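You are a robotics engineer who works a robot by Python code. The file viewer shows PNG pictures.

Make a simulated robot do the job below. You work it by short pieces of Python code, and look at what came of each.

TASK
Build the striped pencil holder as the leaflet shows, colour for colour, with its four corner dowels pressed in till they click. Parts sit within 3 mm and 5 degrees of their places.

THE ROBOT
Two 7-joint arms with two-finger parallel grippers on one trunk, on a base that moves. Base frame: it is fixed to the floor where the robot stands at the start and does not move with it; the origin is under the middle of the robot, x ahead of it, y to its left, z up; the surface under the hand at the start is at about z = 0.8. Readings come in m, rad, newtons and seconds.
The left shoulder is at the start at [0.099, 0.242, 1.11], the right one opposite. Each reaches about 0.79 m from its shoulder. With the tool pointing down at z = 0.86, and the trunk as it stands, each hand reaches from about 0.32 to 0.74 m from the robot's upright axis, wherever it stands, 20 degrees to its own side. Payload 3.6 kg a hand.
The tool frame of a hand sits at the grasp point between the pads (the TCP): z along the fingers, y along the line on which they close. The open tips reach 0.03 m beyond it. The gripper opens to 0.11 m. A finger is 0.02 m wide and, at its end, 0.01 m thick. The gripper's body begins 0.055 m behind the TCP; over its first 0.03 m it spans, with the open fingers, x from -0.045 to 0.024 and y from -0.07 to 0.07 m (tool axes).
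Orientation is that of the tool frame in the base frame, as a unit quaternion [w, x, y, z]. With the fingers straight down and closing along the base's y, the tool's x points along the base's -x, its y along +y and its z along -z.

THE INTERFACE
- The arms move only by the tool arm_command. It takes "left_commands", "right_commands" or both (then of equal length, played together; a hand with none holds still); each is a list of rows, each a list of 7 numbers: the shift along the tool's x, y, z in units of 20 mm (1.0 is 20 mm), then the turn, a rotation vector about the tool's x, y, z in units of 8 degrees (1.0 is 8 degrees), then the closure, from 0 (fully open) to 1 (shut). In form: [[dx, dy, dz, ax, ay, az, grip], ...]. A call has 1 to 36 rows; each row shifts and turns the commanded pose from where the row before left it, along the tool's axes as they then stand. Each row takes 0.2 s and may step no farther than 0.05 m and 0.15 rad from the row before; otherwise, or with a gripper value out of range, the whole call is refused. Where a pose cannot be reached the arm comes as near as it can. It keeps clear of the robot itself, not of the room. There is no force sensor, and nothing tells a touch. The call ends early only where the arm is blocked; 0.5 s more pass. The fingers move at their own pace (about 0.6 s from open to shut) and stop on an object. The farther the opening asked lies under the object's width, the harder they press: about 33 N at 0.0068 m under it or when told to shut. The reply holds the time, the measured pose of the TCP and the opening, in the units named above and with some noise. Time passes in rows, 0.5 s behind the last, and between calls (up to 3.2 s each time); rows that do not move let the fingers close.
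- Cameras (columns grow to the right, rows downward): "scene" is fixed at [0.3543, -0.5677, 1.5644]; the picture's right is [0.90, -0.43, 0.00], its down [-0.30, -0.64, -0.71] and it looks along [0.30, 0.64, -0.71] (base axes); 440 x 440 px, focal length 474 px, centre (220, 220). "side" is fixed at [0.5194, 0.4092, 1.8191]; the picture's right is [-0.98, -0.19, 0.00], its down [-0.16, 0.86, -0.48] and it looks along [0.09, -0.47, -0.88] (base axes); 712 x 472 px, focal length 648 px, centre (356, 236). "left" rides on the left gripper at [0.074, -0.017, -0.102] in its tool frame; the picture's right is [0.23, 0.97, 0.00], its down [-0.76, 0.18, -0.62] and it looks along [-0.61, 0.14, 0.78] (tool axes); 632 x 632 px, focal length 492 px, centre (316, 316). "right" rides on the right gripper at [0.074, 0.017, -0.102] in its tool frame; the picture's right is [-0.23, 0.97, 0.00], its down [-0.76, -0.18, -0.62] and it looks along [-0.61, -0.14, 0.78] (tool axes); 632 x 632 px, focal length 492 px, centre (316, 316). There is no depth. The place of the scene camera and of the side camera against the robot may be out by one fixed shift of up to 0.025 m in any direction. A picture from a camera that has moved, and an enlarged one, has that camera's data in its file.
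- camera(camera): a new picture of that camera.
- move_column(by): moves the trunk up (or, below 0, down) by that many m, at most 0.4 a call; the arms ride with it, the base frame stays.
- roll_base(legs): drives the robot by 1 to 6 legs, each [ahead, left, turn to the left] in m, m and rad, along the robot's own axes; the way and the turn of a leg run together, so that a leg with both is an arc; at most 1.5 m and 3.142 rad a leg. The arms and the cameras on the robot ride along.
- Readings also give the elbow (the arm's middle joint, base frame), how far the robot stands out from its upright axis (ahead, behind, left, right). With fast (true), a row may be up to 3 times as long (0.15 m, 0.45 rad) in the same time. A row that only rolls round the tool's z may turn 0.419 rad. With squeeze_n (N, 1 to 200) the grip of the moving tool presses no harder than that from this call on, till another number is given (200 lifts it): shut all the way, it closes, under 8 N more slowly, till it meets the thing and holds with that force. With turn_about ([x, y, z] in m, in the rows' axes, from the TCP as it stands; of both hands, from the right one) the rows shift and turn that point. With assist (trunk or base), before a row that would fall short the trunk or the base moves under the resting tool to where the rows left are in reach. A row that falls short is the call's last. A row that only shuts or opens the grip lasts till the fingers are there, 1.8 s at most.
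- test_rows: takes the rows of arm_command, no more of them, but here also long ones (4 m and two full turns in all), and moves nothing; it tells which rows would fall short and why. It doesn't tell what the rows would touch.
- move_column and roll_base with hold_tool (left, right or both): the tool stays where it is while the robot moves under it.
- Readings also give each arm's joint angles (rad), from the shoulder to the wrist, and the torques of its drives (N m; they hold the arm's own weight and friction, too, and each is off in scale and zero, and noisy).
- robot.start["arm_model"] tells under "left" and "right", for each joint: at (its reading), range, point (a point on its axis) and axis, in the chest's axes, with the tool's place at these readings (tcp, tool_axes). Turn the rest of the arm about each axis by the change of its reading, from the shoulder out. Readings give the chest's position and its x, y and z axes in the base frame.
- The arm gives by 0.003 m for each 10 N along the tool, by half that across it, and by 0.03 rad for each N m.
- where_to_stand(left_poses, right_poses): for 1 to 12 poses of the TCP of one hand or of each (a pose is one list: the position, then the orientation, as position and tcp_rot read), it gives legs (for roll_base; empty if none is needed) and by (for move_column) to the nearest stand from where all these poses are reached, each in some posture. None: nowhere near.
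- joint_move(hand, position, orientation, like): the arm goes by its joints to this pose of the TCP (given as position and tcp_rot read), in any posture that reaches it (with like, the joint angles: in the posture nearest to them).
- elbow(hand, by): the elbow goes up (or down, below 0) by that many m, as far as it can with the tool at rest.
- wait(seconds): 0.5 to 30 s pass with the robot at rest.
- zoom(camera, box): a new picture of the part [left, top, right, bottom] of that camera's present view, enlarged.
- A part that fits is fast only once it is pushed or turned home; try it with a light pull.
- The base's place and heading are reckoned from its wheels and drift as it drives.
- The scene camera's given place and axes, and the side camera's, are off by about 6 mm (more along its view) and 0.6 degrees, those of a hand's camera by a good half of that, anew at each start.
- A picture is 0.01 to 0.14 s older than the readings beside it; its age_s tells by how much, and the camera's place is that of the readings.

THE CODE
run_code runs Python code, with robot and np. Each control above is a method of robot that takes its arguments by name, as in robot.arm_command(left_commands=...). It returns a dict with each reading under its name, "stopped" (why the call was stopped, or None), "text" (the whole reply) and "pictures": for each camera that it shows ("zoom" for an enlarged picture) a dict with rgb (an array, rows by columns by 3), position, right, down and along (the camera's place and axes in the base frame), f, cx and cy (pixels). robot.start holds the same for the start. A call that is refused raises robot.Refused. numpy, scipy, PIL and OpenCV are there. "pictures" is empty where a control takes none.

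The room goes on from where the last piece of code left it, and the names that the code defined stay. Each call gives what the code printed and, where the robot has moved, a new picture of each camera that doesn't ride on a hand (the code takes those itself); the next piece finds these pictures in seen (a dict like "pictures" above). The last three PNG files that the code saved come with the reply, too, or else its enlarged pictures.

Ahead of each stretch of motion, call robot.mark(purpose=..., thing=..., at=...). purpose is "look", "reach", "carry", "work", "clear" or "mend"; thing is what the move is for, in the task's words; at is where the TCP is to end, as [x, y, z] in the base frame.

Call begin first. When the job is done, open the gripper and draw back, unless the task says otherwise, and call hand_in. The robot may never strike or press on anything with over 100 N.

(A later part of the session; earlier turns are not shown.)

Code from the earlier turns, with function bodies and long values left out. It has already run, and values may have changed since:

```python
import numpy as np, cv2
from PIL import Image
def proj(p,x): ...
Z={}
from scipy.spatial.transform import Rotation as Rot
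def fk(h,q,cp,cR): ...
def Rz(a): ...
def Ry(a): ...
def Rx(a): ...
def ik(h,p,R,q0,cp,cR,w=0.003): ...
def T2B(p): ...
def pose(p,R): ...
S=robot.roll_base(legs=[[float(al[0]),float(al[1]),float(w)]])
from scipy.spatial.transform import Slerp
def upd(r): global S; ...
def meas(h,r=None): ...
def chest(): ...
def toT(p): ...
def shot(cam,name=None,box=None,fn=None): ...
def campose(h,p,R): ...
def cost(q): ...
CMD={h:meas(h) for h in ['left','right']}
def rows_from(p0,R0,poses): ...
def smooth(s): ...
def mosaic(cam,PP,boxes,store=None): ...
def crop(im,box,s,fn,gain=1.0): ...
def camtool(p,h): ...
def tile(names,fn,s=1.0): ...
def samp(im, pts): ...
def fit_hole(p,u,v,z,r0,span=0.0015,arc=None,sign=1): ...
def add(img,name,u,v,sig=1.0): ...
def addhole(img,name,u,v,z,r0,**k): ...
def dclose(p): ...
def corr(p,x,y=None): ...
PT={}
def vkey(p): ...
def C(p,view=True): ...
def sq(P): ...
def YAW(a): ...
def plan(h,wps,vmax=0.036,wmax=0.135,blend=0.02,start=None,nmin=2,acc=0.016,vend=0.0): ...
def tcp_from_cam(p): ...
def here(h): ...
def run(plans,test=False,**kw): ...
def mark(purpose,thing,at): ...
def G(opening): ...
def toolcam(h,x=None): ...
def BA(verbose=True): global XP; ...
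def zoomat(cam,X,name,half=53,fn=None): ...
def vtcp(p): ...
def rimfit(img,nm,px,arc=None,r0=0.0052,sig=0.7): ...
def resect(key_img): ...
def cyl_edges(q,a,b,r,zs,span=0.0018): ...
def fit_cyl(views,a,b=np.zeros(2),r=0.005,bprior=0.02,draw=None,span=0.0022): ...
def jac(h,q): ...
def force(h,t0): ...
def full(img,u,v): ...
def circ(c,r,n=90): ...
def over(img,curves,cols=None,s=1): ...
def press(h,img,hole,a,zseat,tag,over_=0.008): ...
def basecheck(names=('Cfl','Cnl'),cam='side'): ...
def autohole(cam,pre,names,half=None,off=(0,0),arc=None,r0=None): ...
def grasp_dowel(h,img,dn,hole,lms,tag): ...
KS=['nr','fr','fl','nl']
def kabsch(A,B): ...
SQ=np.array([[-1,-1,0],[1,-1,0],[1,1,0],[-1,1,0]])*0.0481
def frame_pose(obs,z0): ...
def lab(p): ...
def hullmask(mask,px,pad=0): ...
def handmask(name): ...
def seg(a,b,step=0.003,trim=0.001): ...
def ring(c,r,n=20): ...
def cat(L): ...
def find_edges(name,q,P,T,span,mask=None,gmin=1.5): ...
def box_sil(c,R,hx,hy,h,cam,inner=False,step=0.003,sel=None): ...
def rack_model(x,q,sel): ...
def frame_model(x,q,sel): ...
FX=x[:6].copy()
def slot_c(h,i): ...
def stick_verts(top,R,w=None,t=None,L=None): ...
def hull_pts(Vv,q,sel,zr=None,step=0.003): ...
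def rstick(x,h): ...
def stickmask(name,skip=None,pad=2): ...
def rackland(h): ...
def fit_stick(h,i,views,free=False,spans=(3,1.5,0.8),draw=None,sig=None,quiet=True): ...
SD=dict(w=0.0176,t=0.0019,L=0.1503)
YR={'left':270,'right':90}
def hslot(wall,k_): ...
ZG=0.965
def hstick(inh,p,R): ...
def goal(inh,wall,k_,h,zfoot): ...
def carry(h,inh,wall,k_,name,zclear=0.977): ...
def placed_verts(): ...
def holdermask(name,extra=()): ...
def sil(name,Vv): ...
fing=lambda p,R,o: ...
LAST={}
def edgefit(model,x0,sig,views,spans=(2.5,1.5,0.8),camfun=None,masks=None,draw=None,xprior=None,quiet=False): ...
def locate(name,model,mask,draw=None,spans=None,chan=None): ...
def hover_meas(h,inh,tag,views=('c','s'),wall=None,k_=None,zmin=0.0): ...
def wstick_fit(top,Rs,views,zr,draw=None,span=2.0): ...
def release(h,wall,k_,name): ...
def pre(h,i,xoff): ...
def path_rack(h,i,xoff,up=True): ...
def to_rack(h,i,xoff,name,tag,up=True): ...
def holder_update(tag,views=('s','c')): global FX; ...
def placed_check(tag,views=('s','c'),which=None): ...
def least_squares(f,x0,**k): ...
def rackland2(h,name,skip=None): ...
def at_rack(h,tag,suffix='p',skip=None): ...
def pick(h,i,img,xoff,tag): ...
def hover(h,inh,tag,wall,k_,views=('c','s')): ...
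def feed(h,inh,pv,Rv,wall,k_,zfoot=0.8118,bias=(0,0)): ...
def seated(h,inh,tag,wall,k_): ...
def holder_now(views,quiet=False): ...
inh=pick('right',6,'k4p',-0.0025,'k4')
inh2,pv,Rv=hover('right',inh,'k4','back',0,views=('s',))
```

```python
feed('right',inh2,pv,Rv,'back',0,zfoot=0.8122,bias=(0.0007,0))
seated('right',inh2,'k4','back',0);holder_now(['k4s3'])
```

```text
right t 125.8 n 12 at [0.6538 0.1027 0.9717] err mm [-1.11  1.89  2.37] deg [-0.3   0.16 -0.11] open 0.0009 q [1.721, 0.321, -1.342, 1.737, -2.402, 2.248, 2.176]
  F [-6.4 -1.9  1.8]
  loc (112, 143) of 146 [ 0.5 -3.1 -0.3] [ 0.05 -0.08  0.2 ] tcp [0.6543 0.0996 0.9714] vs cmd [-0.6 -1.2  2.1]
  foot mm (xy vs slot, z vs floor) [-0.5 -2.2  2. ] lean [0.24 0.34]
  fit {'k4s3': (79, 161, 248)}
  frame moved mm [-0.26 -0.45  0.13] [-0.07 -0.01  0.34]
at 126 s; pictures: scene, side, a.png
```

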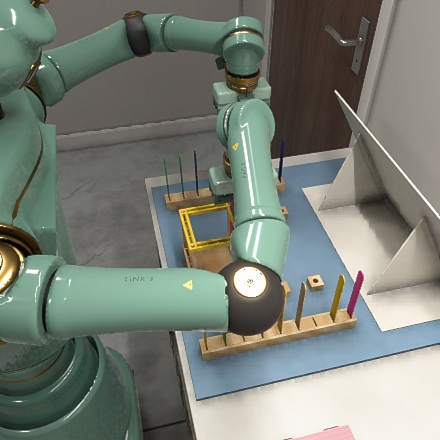

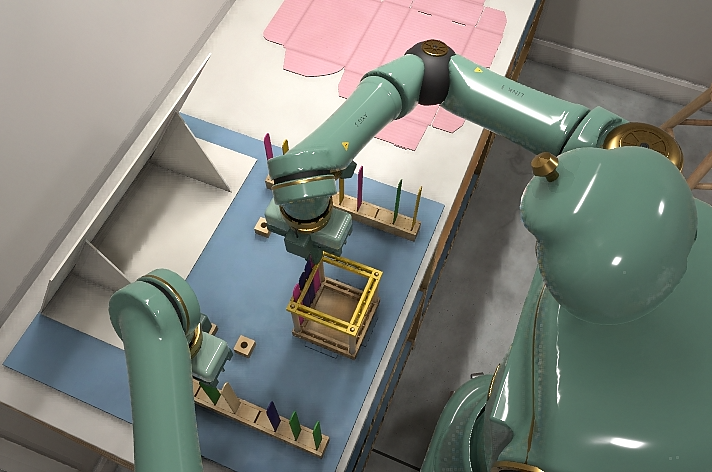

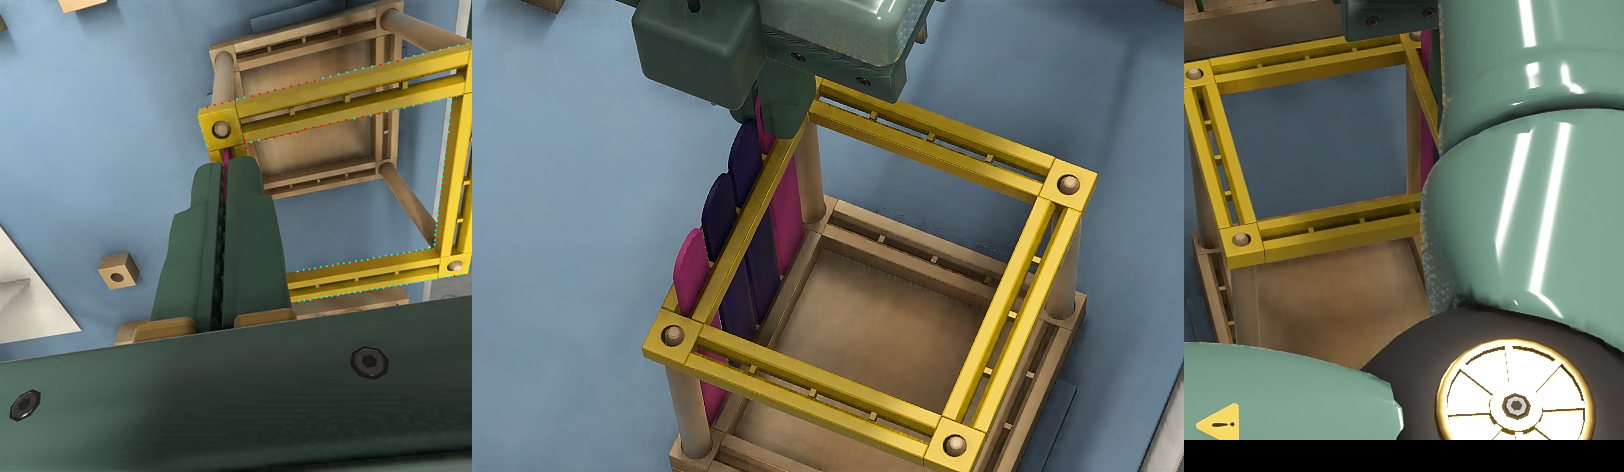

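```python
release('right','back',0,'pink stick')
mark('reach','yellow stick',np.r_[pre('right',4,0.0025)[0][:2],ZG]);run({'right':path_rack('right',4,0.0025)})
holder_update('k5');placed_check('k5')
tile(['k5Hs','k5Hc'],'b.png',1.2)
at_rack('left','k5')
mark('reach','green stick',np.r_[pre('left',5,0.0)[0][:2],ZG])
inh=pick('left',5,'k5p',0.0,'k5');inh[4]=np.radians(0.4)
def carry(h,inh,wall,k_,name,zclear=0.977):
    ph,R=goal(inh,wall,k_,h,0.9268+0.009);p0,R0=CMD[h];zc=ph[2]-0.9358+zclear;sg=1 if h=='right' else -1
    mark('carry',name,ph-[0,0,0.1235])
    via=np.array([p0[0]+0.1*(ph[0]-p0[0]),p0[1]+sg*0.035,p0[2]+0.115])
    via2=np.array([p0[0]+0.65*(ph[0]-p0[0]),FX[1]-sg*0.09,zc]);side_=wall in('left','right')
    sl=Slerp([0,1],Rot.from_matrix(np.array([R0,R])))
    ps=plan(h,[(p0+[0,0,0.045],None,1,0.02),(via,sl(0.12 if side_ else 0).as_matrix(),1),(via2,sl(0.6).as_matrix(),1),(np.r_[ph[:2],zc],R,1),(ph,None,1,0.018)],blend=0.015)
    run({h:ps})
carry('left',inh,'left',3,'green stick')
inh2,pv,Rv=hover('left',inh,'k5','left',3,views=('c',))
tile(['k5s','k5c'],'c.png')
```

```text
right t 126.3 n 1 at [0.6537 0.1034 0.9714] err mm [-1.24  2.62  2.09] deg [-0.38  0.12 -0.08] open 0.0109 q [1.723, 0.319, -1.342, 1.738, -2.402, 2.25, 2.176]
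right t 129.0 n 10 at [ 0.6821 -0.063   1.006 ] err mm [0.87 0.99 3.02] deg [-0.07  0.46 -0.05] open 0.0219 q [1.808, 0.763, -1.344, 1.812, -2.313, 2.274, 1.812]
  fit {'k5Hs': (73, 155, 248), 'k5Hc': (154, 214, 248)}
  frame moved mm [-0.58  0.42  2.18] [-0.17 -0.03  0.32]
   back 3 top off mm [-0.7  2.6  0.1] [(40, 43), (33, 43)]
   back 2 top off mm [-0.6  2.2  0. ] [(43, 43), (31, 39)]
   back 1 top off mm [-0.6  2.   0.1] [(37, 43), (33, 43)]
   back 0 top off mm [-0.6  1.   0.2] [(42, 43), (43, 43)]
  loc (214, 227) of 226 [0.7 0.7 0. ] [ 0.01 -0.02  0.08] tcp [0.716  0.3359 1.0024] vs cmd [-1.4  1.7 -0.6]
stick [-2.3  0.4] [-0.4 -0.1] 0.9568 {'k5p': (118, 123, 123)}
left t 130.2 n 4 at [0.7175 0.3338 0.9638] err mm [-0.21 -0.76 -1.15] deg [-0.14  0.23  0.3 ] open 0.0188 q [1.752, 0.665, -1.398, 1.658, -2.32, 2.136, 1.824]
  loc (181, 203) of 203 [0.9 0.4 1.7] [-0.02 -0.07  0.11] tcp [0.7184 0.3343 0.9656] vs cmd [ 0.6 -0.3  0.6]
grasp err tool mm [-0.3  0.6 -0.6] [-0.15  0.21  0.16]
left t 130.8 n 1 at [0.7171 0.334  0.9643] err mm [-1.25 -0.24 -1.28] deg [0.   0.06 0.12] open 0.0006 q [1.754, 0.665, -1.398, 1.66, -2.32, 2.138, 1.822]
  loc (166, 184) of 185 [1.  0.9 1.5] [-0.01 -0.06  0.13] tcp [0.7181 0.3349 0.9658] vs cmd [-0.3  0.7  0.2]
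in hand [-0.0003  0.      0.0084 -0.0013  0.      0.    ] 0.0006
left t 135.0 n 19 at [0.6358 0.1777 1.0916] err mm [-0.27 -3.48 -2.93] deg [-0.05 -0.34  0.12] open 0.0006 q [2.157, 0.304, -1.459, 1.66, -1.976, 2.187, 0.644]
  loc (119, 135) of 136 [ 0.5 -2.1  1.2] [-0.01 -0.05  0.09] tcp [0.6362 0.1756 1.0928] vs cmd [ 0.2 -5.6 -1.7]
  fit {'k5z': (102, 106, 129), 'k5c': (116, 126, 129)}
  inh mm [-1.4 -0.4  9.8] deg [ 0.13  0.38 -0.03] foot-slot mm [ 0.6 -5.4  3.7] lean deg [-0.54  0.05]
at 135 s; pictures: scene, side, b.png, a.png, c.png
```

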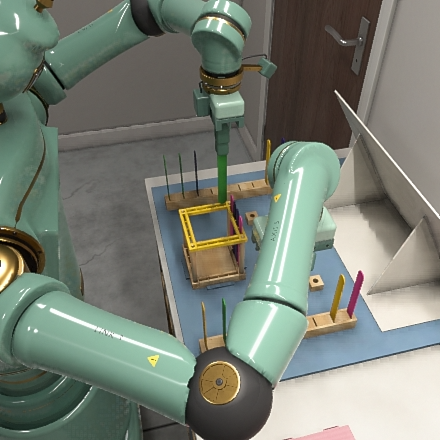

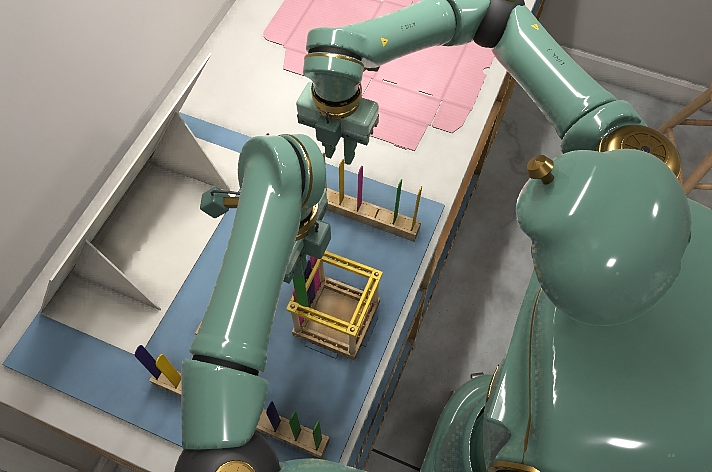

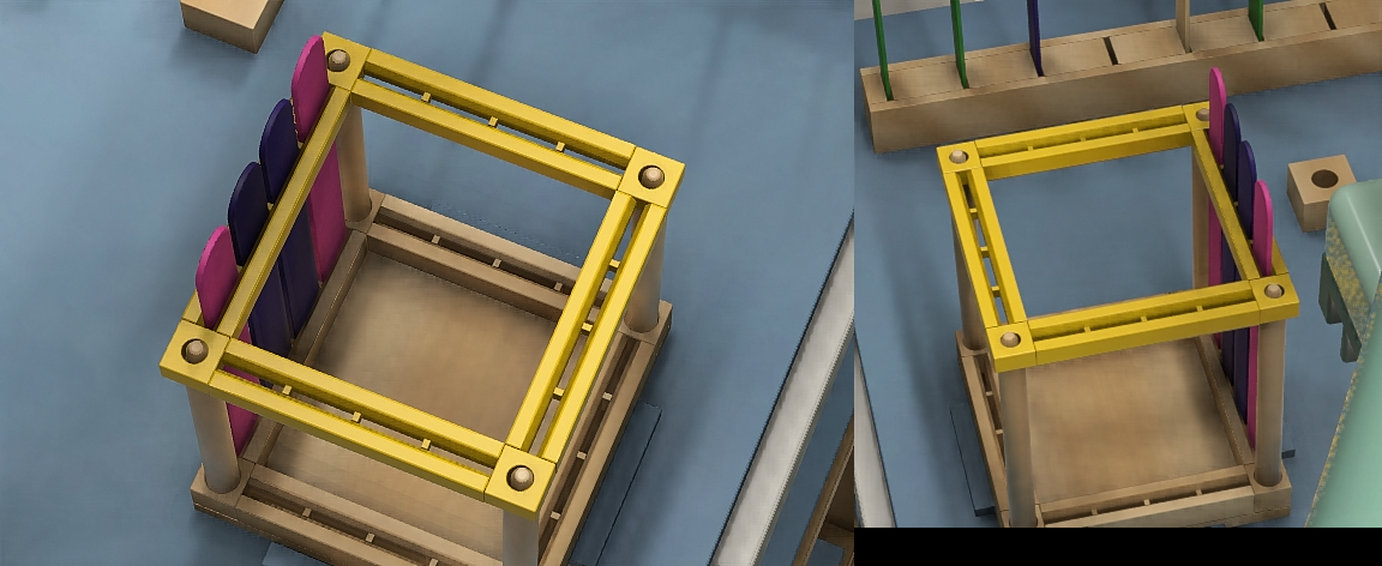

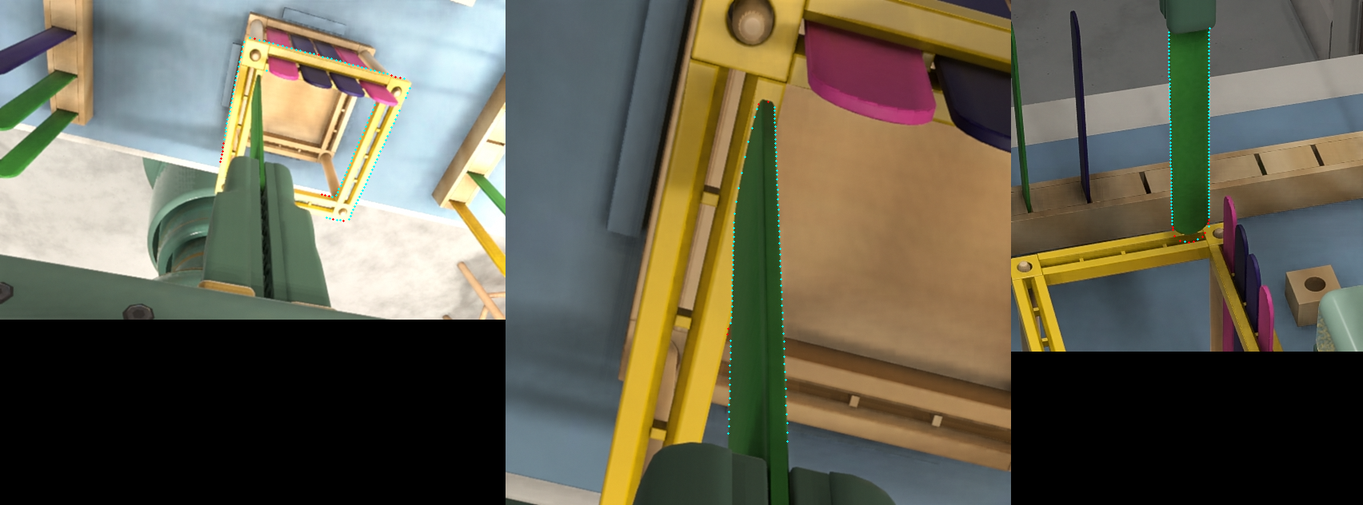

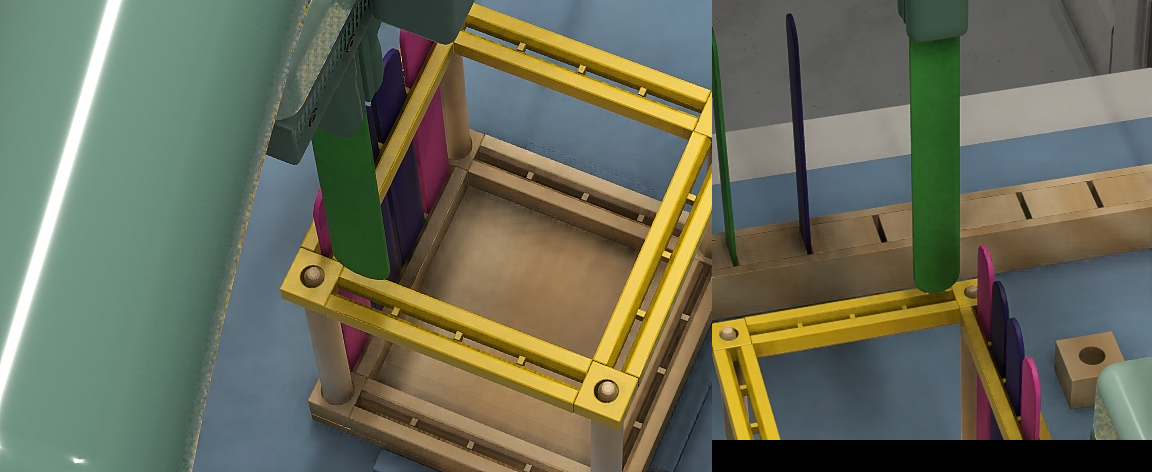

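```python
def holder_now(views,quiet=False,x0=None):
    masks={v:holdermask(v) for v in views};best=None;x0=FX.copy() if x0 is None else x0;x0[2]=0.9268;x0[3:5]=0
    for du,dv in[(0,0),(0,0.002),(0,-0.002),(0.002,0),(-0.002,0)]:
        x=edgefit(frame_model,x0+np.r_[du,dv,0,0,0,0],np.r_[0.003,0.003,0.0003,0.003,0.003,0.01],views,spans=(1.5,0.9,0.6),masks=masks,quiet=True,xprior=x0,draw=True)
        n_=sum(v[0] for v in LAST['inl'].values())
        if best is None or n_>best[0]: best=(n_,x,dict(LAST['inl']),LAST['ims'])
    x=best[1];LAST['ims']=best[3];print('  frame',x[:3],np.degrees(x[3:]).round(2),'moved mm',((x-FX)[:3]*1e3).round(1),best[2]);return x
FX=holder_now(['k5Hs','k5Hc']);ims1=LAST['ims']
def base_model(x,q,sel):
    c=x[:3];R=Rot.from_rotvec(x[3:6]).as_matrix()
    A,s1=box_sil(c,R,0.0556,0.0556,0.018,q['position'],False,36,None if sel is None else sel)
    B,_=box_sil(c,R,0.0556,0.0556,0.0,q['position'],False,36,s1)
    return (*cat(A+[b for b,v in zip(B,s1) if v]),s1)
def base_now(views,x0):
    masks={}
    for v in views:
        m=holdermask(v);q=C(v);R=Rz(np.degrees(FX[5]))
        for k_ in range(4):
            Rk=R@Rz(90*k_);hullmask(m,proj(q,FX[:3]+np.array([[a,b,c] for a in(0.0406,0.0556) for b in(-0.0556,0.0556) for c in(0,-0.008)])@Rk.T),2)
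            c0=FX[:3]+Rk@SQ[0];hullmask(m,proj(q,np.r_[circ(c0,0.005,12),circ(np.r_[c0[:2],0.8243],0.005,12)]),2)
        masks[v]=m
    x=edgefit(base_model,x0,np.r_[0.003,0.003,0.003,0.02,0.02,0.02],views,spans=(1.8,1.0,0.6),masks=masks,draw=True);print('  base',x[:3],np.degrees(x[3:]).round(2));return x
BX=np.r_[0.6074,0.1335,0.8243,0,0,-0.005]
for t_ in ['k2','k4','k5']: b_=base_now([t_+'Hs',t_+'Hc'],BX)
tile(ims1,'a.png',1.3);tile(LAST['ims'],'b.png',1.3)
```

```text
frame [0.6047 0.1352 0.927 ] [-0.04  0.06  0.12] moved mm [-0.8  2.  -2.1] {'k5Hs': (199, 216, 248), 'k5Hc': (175, 212, 248)}
  fit {'k2Hs': (119, 131, 216), 'k2Hc': (90, 100, 216)}
  base [0.6065 0.1333 0.8243] [-0.09 -0.03 -0.13]
  fit {'k4Hs': (72, 110, 216), 'k4Hc': (60, 68, 216)}
  base [0.6077 0.1333 0.8243] [-0.04 -0.18 -0.37]
  fit {'k5Hs': (71, 93, 216), 'k5Hc': (60, 68, 216)}
  base [0.6076 0.1339 0.8244] [ 0.04 -0.18 -0.1 ]
at 135 s; pictures: a.png, b.png
```

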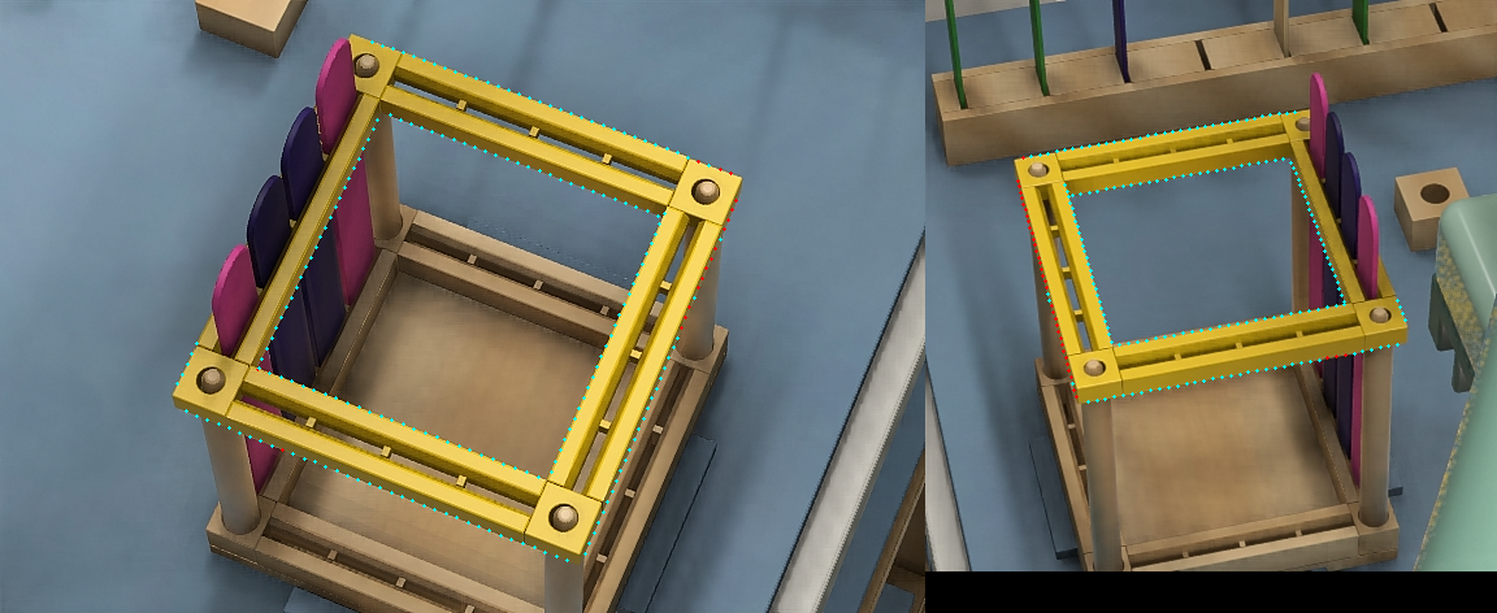

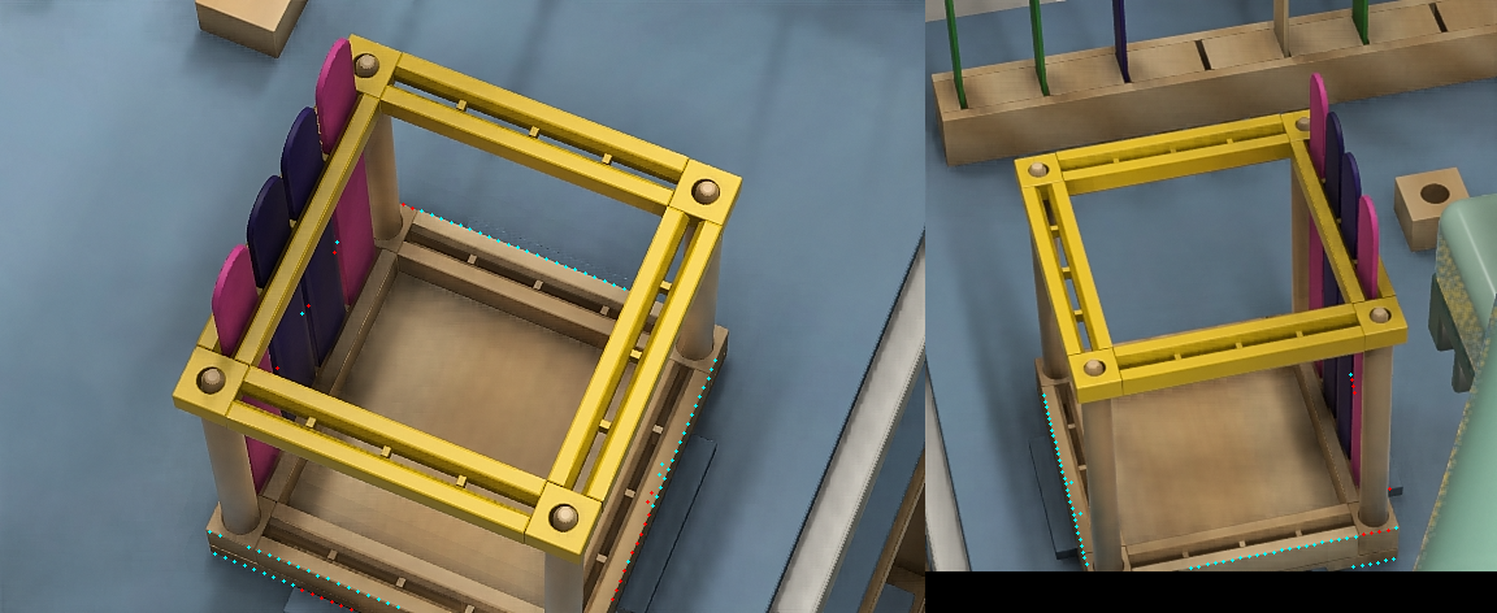

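```python
BX=np.r_[0.6072,0.1339,0.8243,0,0,-0.002]
hb=[BX[:3]+Rz(np.degrees(BX[5]))@s for s in SQ]
zoomat('side',hb[0]+[0,0,0.03],'d_s_nr',39);zoomat('side',hb[3]+[0,0,0.03],'d_s_nl',39);zoomat('scene',hb[0]+[0,0.03,0.05],'d_c_n',36);zoomat('scene',hb[1]+[0,0,0.05],'d_c_f',36)
zoomat('left',hb[2],'d_l_fl');zoomat('left',hb[0],'d_l_nr');zoomat('right',hb[1],'d_r_fr');zoomat('right',hb[0],'d_r_nr')
tile(['d_s_nr','d_s_nl'],'a.png',1.3);tile(['d_c_n','d_c_f'],'b.png',1.8);tile(['d_l_fl','d_r_fr','d_r_nr'],'c.png')
```

```text
at 135 s; pictures: a.png, b.png, c.png
```

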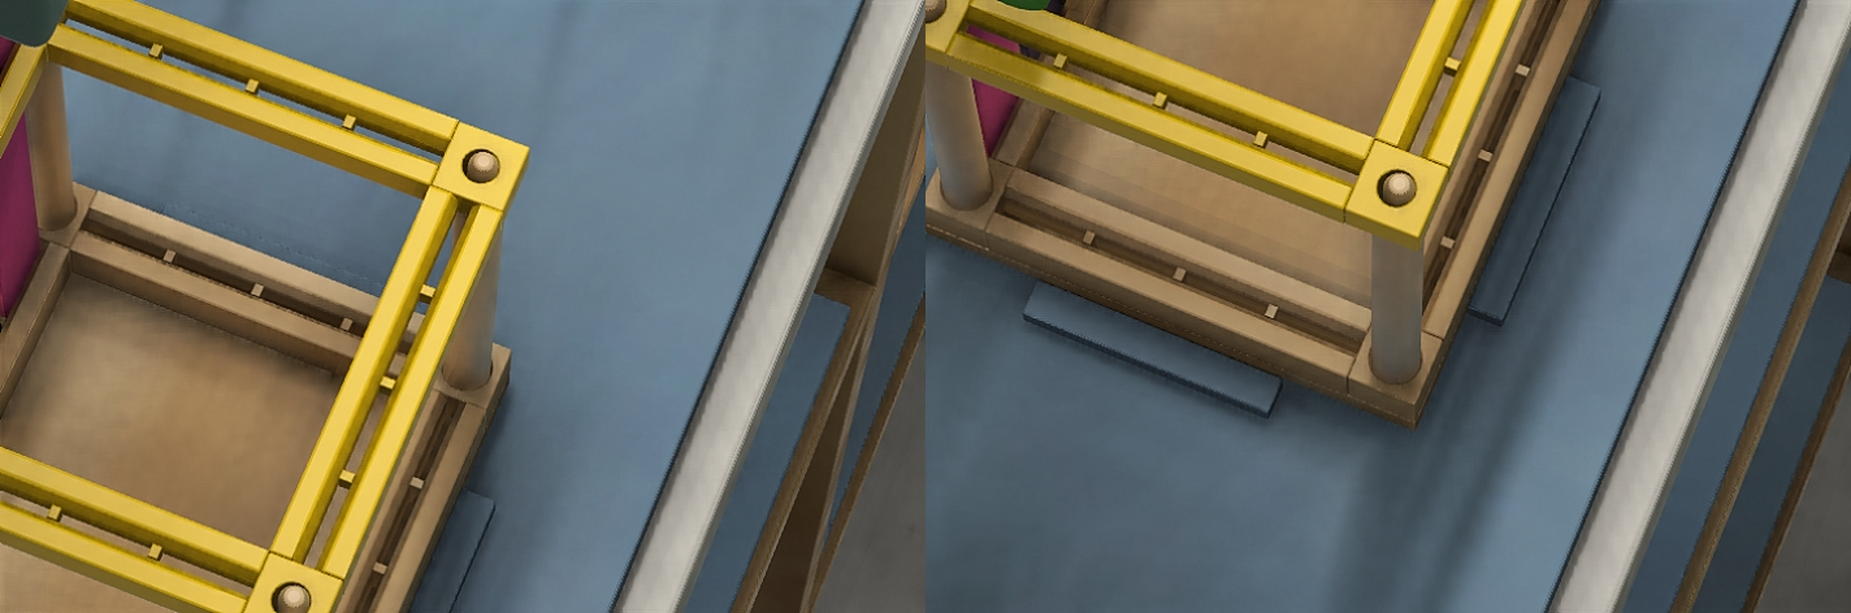

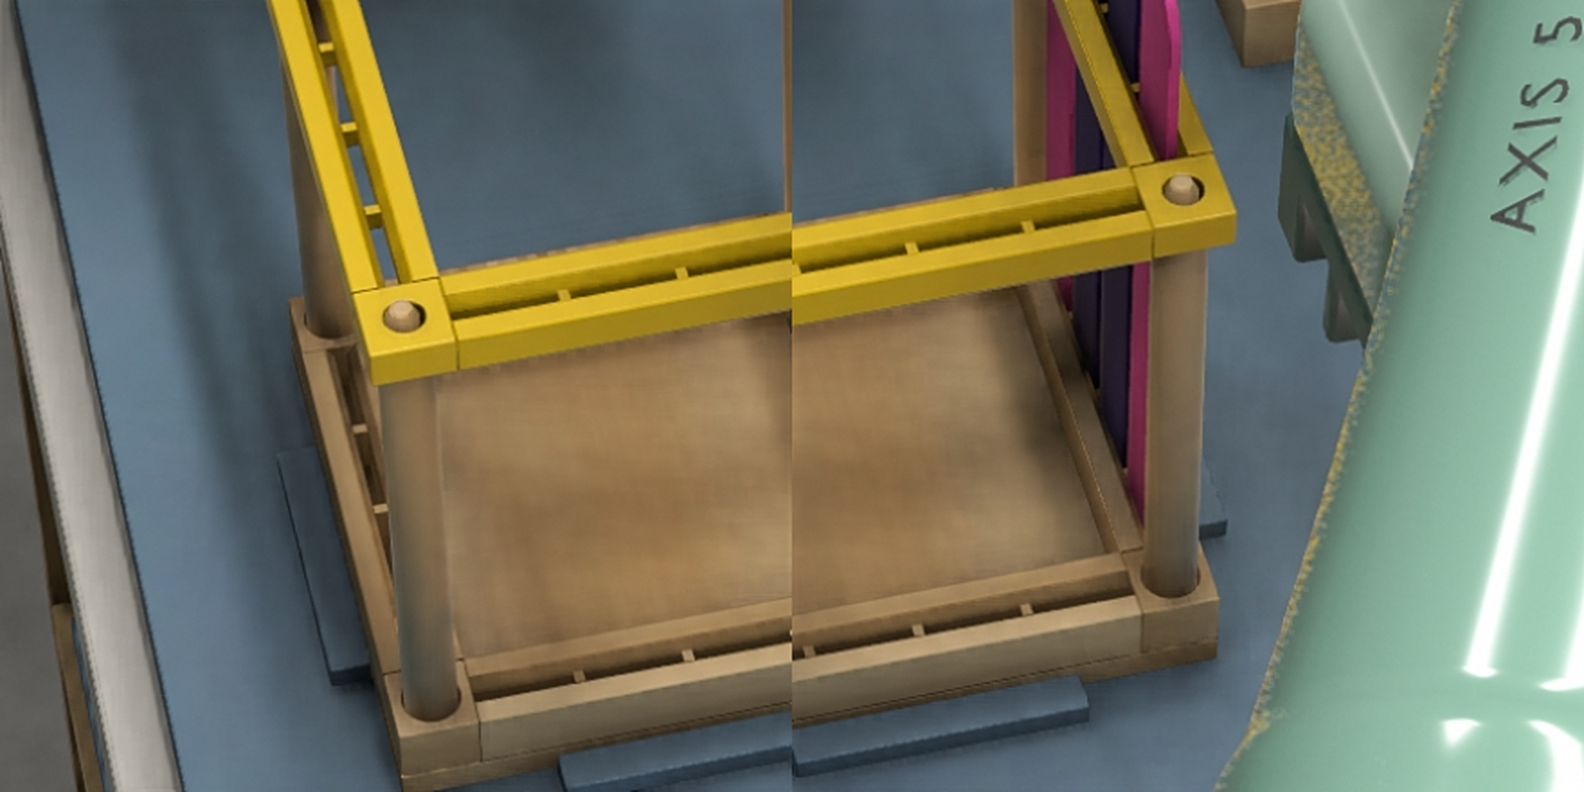

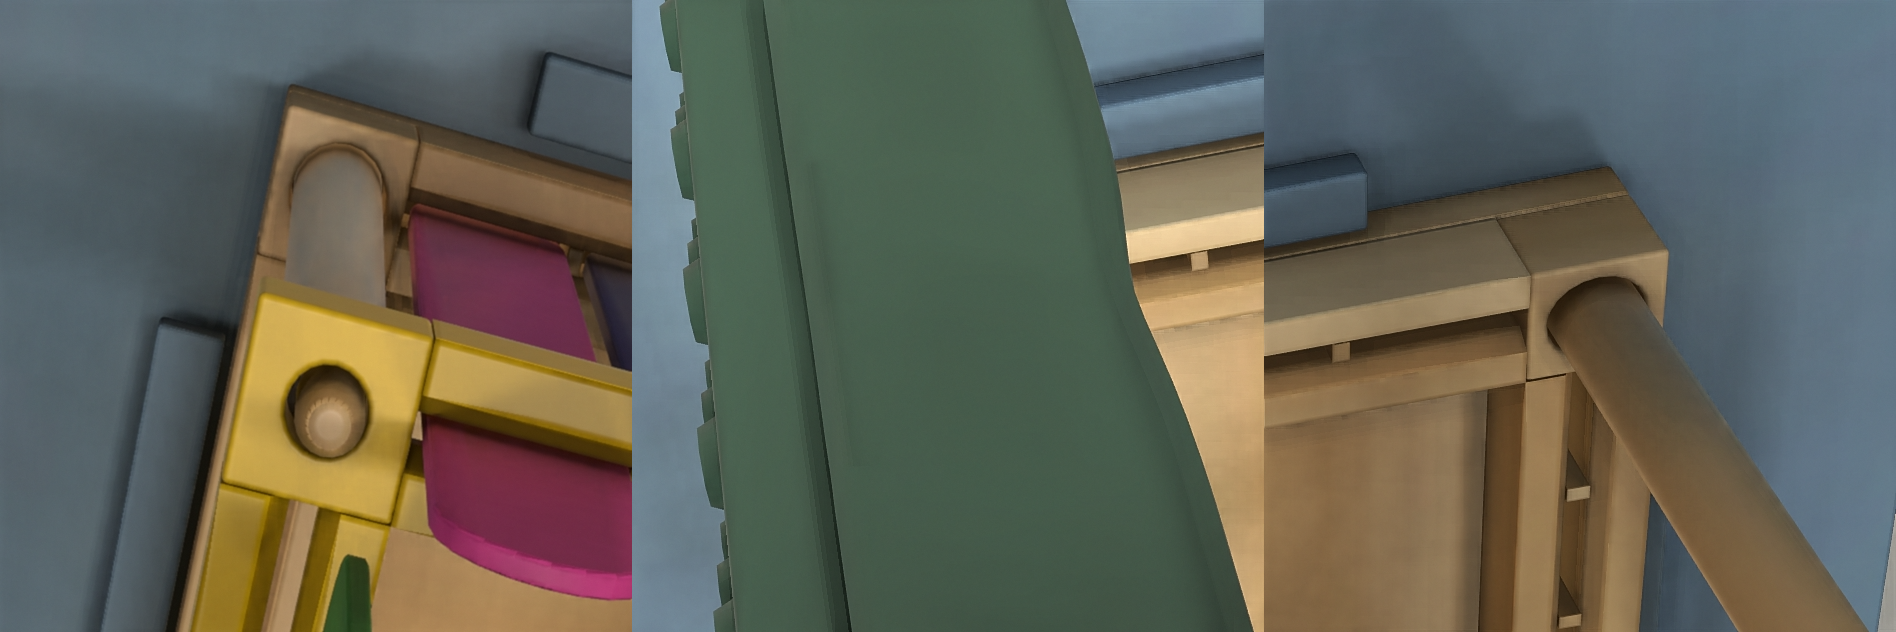

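```python
B0=np.array([PT['B'+k_] for k_ in KS]);B0c=B0.mean(0);B0y=np.arctan2(*(B0[1]-B0[0]+B0[2]-B0[3])[[1,0]]);print(B0c,np.degrees(B0y))
FEAT=[np.array(p) for s in(-0.0202,0,0.0202) for p in([0.0481,s,0],[-0.0481,s,0],[s,0.0481,0],[s,-0.0481,0])]
def rect(name,c,half,res=0.0001):
    g=np.arange(-half,half+1e-9,res);P=c+np.stack(np.meshgrid(g,g,[0],indexing='ij'),-1)[:,:,0];px=proj(C(name),P)
    H_,W_=Z[name]['rgb'].shape[:2]
    if px.min()<1 or px[...,0].max()>W_-1 or px[...,1].max()>H_-1: return None
    return samp(np.asarray(Z[name]['rgb']).astype(float),px).mean(-1).astype(np.float32)
def base_match(views,quiet=False):
    A=[];Bm=[]
    for v in views:
        ref='sd_base' if Z[v]['cam']=='side' else 'sc_base'
        for f_ in FEAT:
            c=B0c+Rz(np.degrees(B0y))@f_;t=rect(ref,c,0.004);im=rect(v,c,0.007)
            if t is None or im is None: continue
            r=cv2.matchTemplate(im,t,cv2.TM_CCOEFF_NORMED);i,j=np.unravel_index(r.argmax(),r.shape)
            if r.max()>0.86 and 0<i<r.shape[0]-1 and 0<j<r.shape[1]-1: A.append(c);Bm.append(np.array([i-30,j-30])*1e-4)
    A=np.array(A);Bm=np.array(Bm)
    s=least_squares(lambda x:np.r_[((x[:2]+x[2]*np.c_[-(A-B0c)[:,1],(A-B0c)[:,0]]-Bm)/1e-4).ravel(),x[2]/0.02],np.zeros(3),loss='cauchy',x_scale=1e-3)
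    out=np.r_[B0c[:2]+s.x[:2],0.8243,0,0,B0y+s.x[2]]
    if not quiet: print('  base',out[:2],round(np.degrees(out[5]),2),'n',len(A),'res',round(float(np.median(np.abs(s.fun)))*0.1,2))
    return out
for vs in(['s32','c32'],['k2Hs','k2Hc'],['k3Hs'],['k4Hs','k4Hc'],['k5Hs','k5Hc'],['k5Hs'],['k5Hc']): BX=base_match(vs)
BX=base_match(['k5Hs','k5Hc']);print('frame-base mm',(FX-BX)[:2]*1e3,np.degrees((FX-BX)[5]))
```

```text
[0.6066 0.1344 0.8243] -0.34277900990557064
  base [0.6071 0.1335] -0.22 n 17 res 0.03
  base [0.6064 0.1335] -0.15 n 14 res 0.02
  base [0.6068 0.1335] -0.41 n 8 res 0.02
  base [0.6058 0.1335] -0.48 n 12 res 0.02
  base [0.6055 0.1341] -0.3 n 12 res 0.03
  base [0.6056 0.134 ] -0.29 n 7 res 0.02
  base [0.6055 0.1341] -0.3 n 5 res 0.01
  base [0.6055 0.1341] -0.3 n 12 res 0.03
frame-base mm [-0.8055  1.1077] 0.42453479761909446
at 135 s; pictures: none, as the robot has not moved
```

```python
def hslot(wall,k_,X=None):
    X=FX if X is None else X;R=Rot.from_rotvec([0,0,X[5]]).as_matrix();s=(k_-1.5)*0.0202
    return X[:3]+R@np.array(dict(back=[0.0481,s,0],front=[-0.0481,s,0],left=[s,0.0481,0],right=[s,-0.0481,0])[wall])
def goal(inh,wall,k_,h,zfoot,X=None):
    yaw=(YR[h] if wall in('back','front') else 180)+np.degrees((FX[5]+BX[5])/2);R=YAW(yaw)@Ry(-np.degrees(inh[3]))@Rx(np.degrees(inh[4]))
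    top,Rs=hstick(inh,np.zeros(3),R);foot=top-Rs[:,2]*SD['L']
    return np.r_[hslot(wall,k_,X)[:2],zfoot]-foot,R
def holder_update(tag,views=('s','c')):
    global FX,BX
    zoomat('scene',np.r_[0.607,0.133,0.895],tag+'Hc',50);zoomat('side',np.r_[0.607,0.133,0.895],tag+'Hs',52)
    vs=[tag+'H'+v for v in views];FX=holder_now(vs);BX=base_match(vs);print('  frame-base mm',((FX-BX)[:2]*1e3).round(1),round(np.degrees((FX-BX)[5]),2))
inh2,pv,Rv=hover_meas('left',inh,'k5',('c','s'),'left',3)
print(CMD['left'][0],goal(inh2,'left',3,'left',0.9358)[0])
```

```text
loc (120, 134) of 133 [-0.3 -0.1 -0.7] [-0.01 -0.05  0.07] tcp [0.6355 0.1776 1.0908] vs cmd [-0.5 -3.6 -3.7]
  fit {'k5z': (93, 107, 127), 'k5c': (60, 122, 127), 'k5s': (36, 126, 127)}
  inh mm [-0.  -0.7  7.7] deg [0.27 0.33 0.4 ] foot-slot mm [ 2.4 -4.9  5.9] lean deg [-0.68 -0.02]
[0.636  0.1812 1.0945] [0.635  0.1826 1.0938]
at 135 s; pictures: a.png
```

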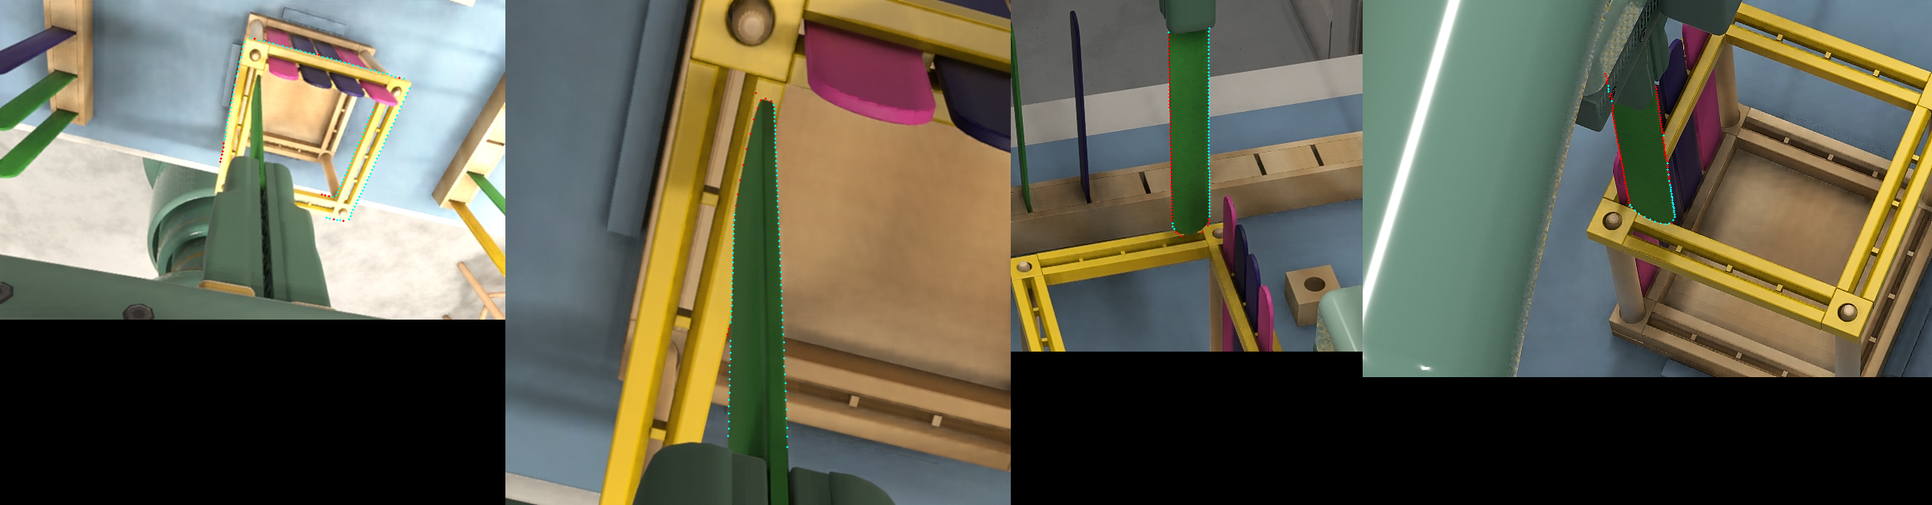

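```python
def align(h,inh,pv,Rv,wall,k_,gain=0.85):
    pc=CMD[h][0];p1,R1=goal(inh,wall,k_,h,0.9268+0.005);p1[2]=min(p1[2],pv[2])
    CMD[h]=(gain*pv+(1-gain)*pc,Rv);CMD[h][0][2]=pv[2];run({h:plan(h,[(p1,R1,1,0.006)])})
align('left',inh2,pv,Rv,'left',3)
inh2,pv,Rv=hover('left',inh2,'k5b','left',3,views=('c','s'))
```

```text
left t 135.7 n 2 at [0.6363 0.1839 1.0932] err mm [1.29 1.33 3.46] deg [ 0.13  0.19 -0.13] open 0.0006 q [2.161, 0.312, -1.466, 1.655, -1.967, 2.194, 0.618]
  loc (133, 140) of 142 [ 0.8 -1.4 -0.5] [ 0.05 -0.03  0.07] tcp [0.6371 0.1825 1.0928] vs cmd [ 2.1 -0.1  3. ]
  fit {'k5bz': (102, 106, 127), 'k5bc': (101, 126, 127), 'k5bs': (112, 124, 127)}
  inh mm [-0.4 -0.7  8. ] deg [0.16 0.38 0.4 ] foot-slot mm [1.  0.1 7.5] lean deg [ 0.24 -0.08]
at 136 s; pictures: scene, side, a.png
```

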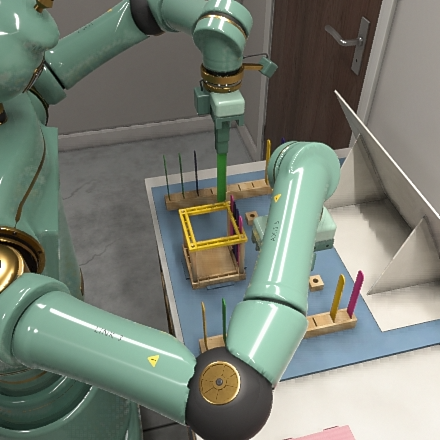

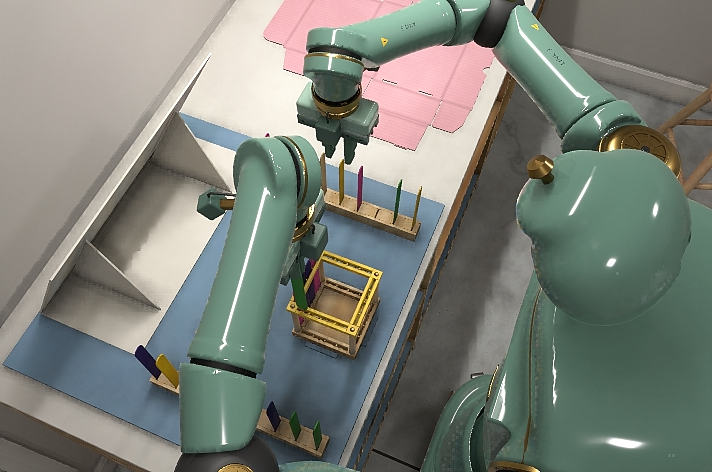

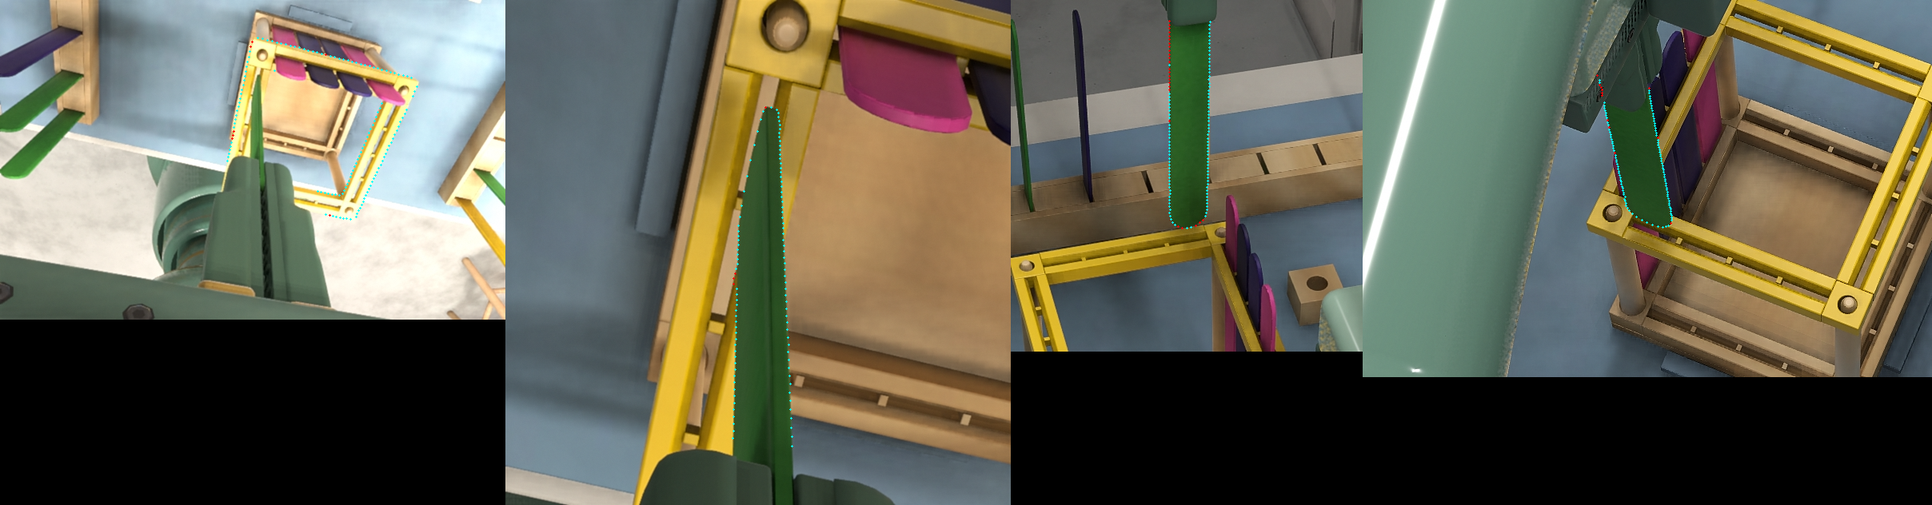

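```python
def feed(h,inh,pv,Rv,wall,k_,zfoot=0.8125,bias=(0,0),gain=0.6):
    pc=CMD[h][0];CMD[h]=(pv,Rv);t0=S[h+'_joint torques'];b=np.r_[bias,0]+(1-gain)*(pv-pc)*[1,1,1]
    p1,R1=goal(inh,wall,k_,h,0.9268+0.004);p2,_=goal(inh,wall,k_,h,zfoot,BX);p1[2]=min(p1[2],pv[2]-0.0005);p2=p2+b;p1=p1+0.4*b*[1,1,0]
    ps=[(p1,R1,1),(p1-[0,0,0.003],R1,1)]+plan(h,[(p1-[0,0,0.016],None,1,0.007),(p2+[0,0,0.02],None,1,0.018),(p2,None,1,0.007)],start=(p1-[0,0,0.003],R1),blend=0.001)
    run({h:ps});print('  F',force(h,t0).round(1),'b',(b*1e3).round(1))
def seated(h,inh,tag,wall,k_):
    global FX,BX
    holder_update(tag+'e');shot(h,tag+'e')
    p0,R0=CMD[h];Vv=stick_verts(*hstick(inh,p0,R0),w=0.024,t=0.008)
    pv,Rv=locate(tag+'e',lambda x,q,sel:frame_model(FX,q,sel),holdermask(tag+'e',[Vv]),chan=2)
    top,Rs=hstick(inh,pv,Rv);e=top-Rs[:,2]*SD['L']-np.r_[hslot(wall,k_,BX)[:2],0.8123];print('  foot mm (xy vs base slot, z vs floor)',(e*1e3).round(1),'lean',np.degrees(Rs[:2,2]).round(2))
    tile([np.array(Image.fromarray(LAST['loc']).resize((472,472))),tag+'eHs',tag+'eHc'],'a.png');return e
feed('left',inh2,pv,Rv,'left',3,zfoot=0.8122)
e=seated('left',inh2,'k5','left',3)
```

```text
left t 138.6 n 13 at [0.6343 0.1809 0.9707] err mm [-3.04 -0.32 -1.  ] deg [ 0.05 -0.31 -0.18] open 0.0006 q [1.904, 0.344, -1.518, 1.815, -2.119, 2.009, 0.808]
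  F [-5.5 -1.2 -0.5] b [ 0.8 -0.   1.2]
  frame [0.6049 0.1342 0.9269] [-0.03  0.05 -0.21] moved mm [ 0.2 -1.  -0.1] {'k5eHs': (157, 197, 248), 'k5eHc': (182, 206, 248)}
  base [0.6056 0.1341] -0.24 n 12 res 0.02
  frame-base mm [-0.7  0.1] 0.04
  loc (75, 94) of 95 [ 1.6 -0.7  0.4] [ 0.   -0.01  0.02] tcp [0.6359 0.1802 0.9711] vs cmd [-1.4 -1.1 -0.6]
  foot mm (xy vs base slot, z vs floor) [ 0.2 -1.   0.5] lean [-0.31 -0.04]
at 139 s; pictures: scene, side, a.png
```

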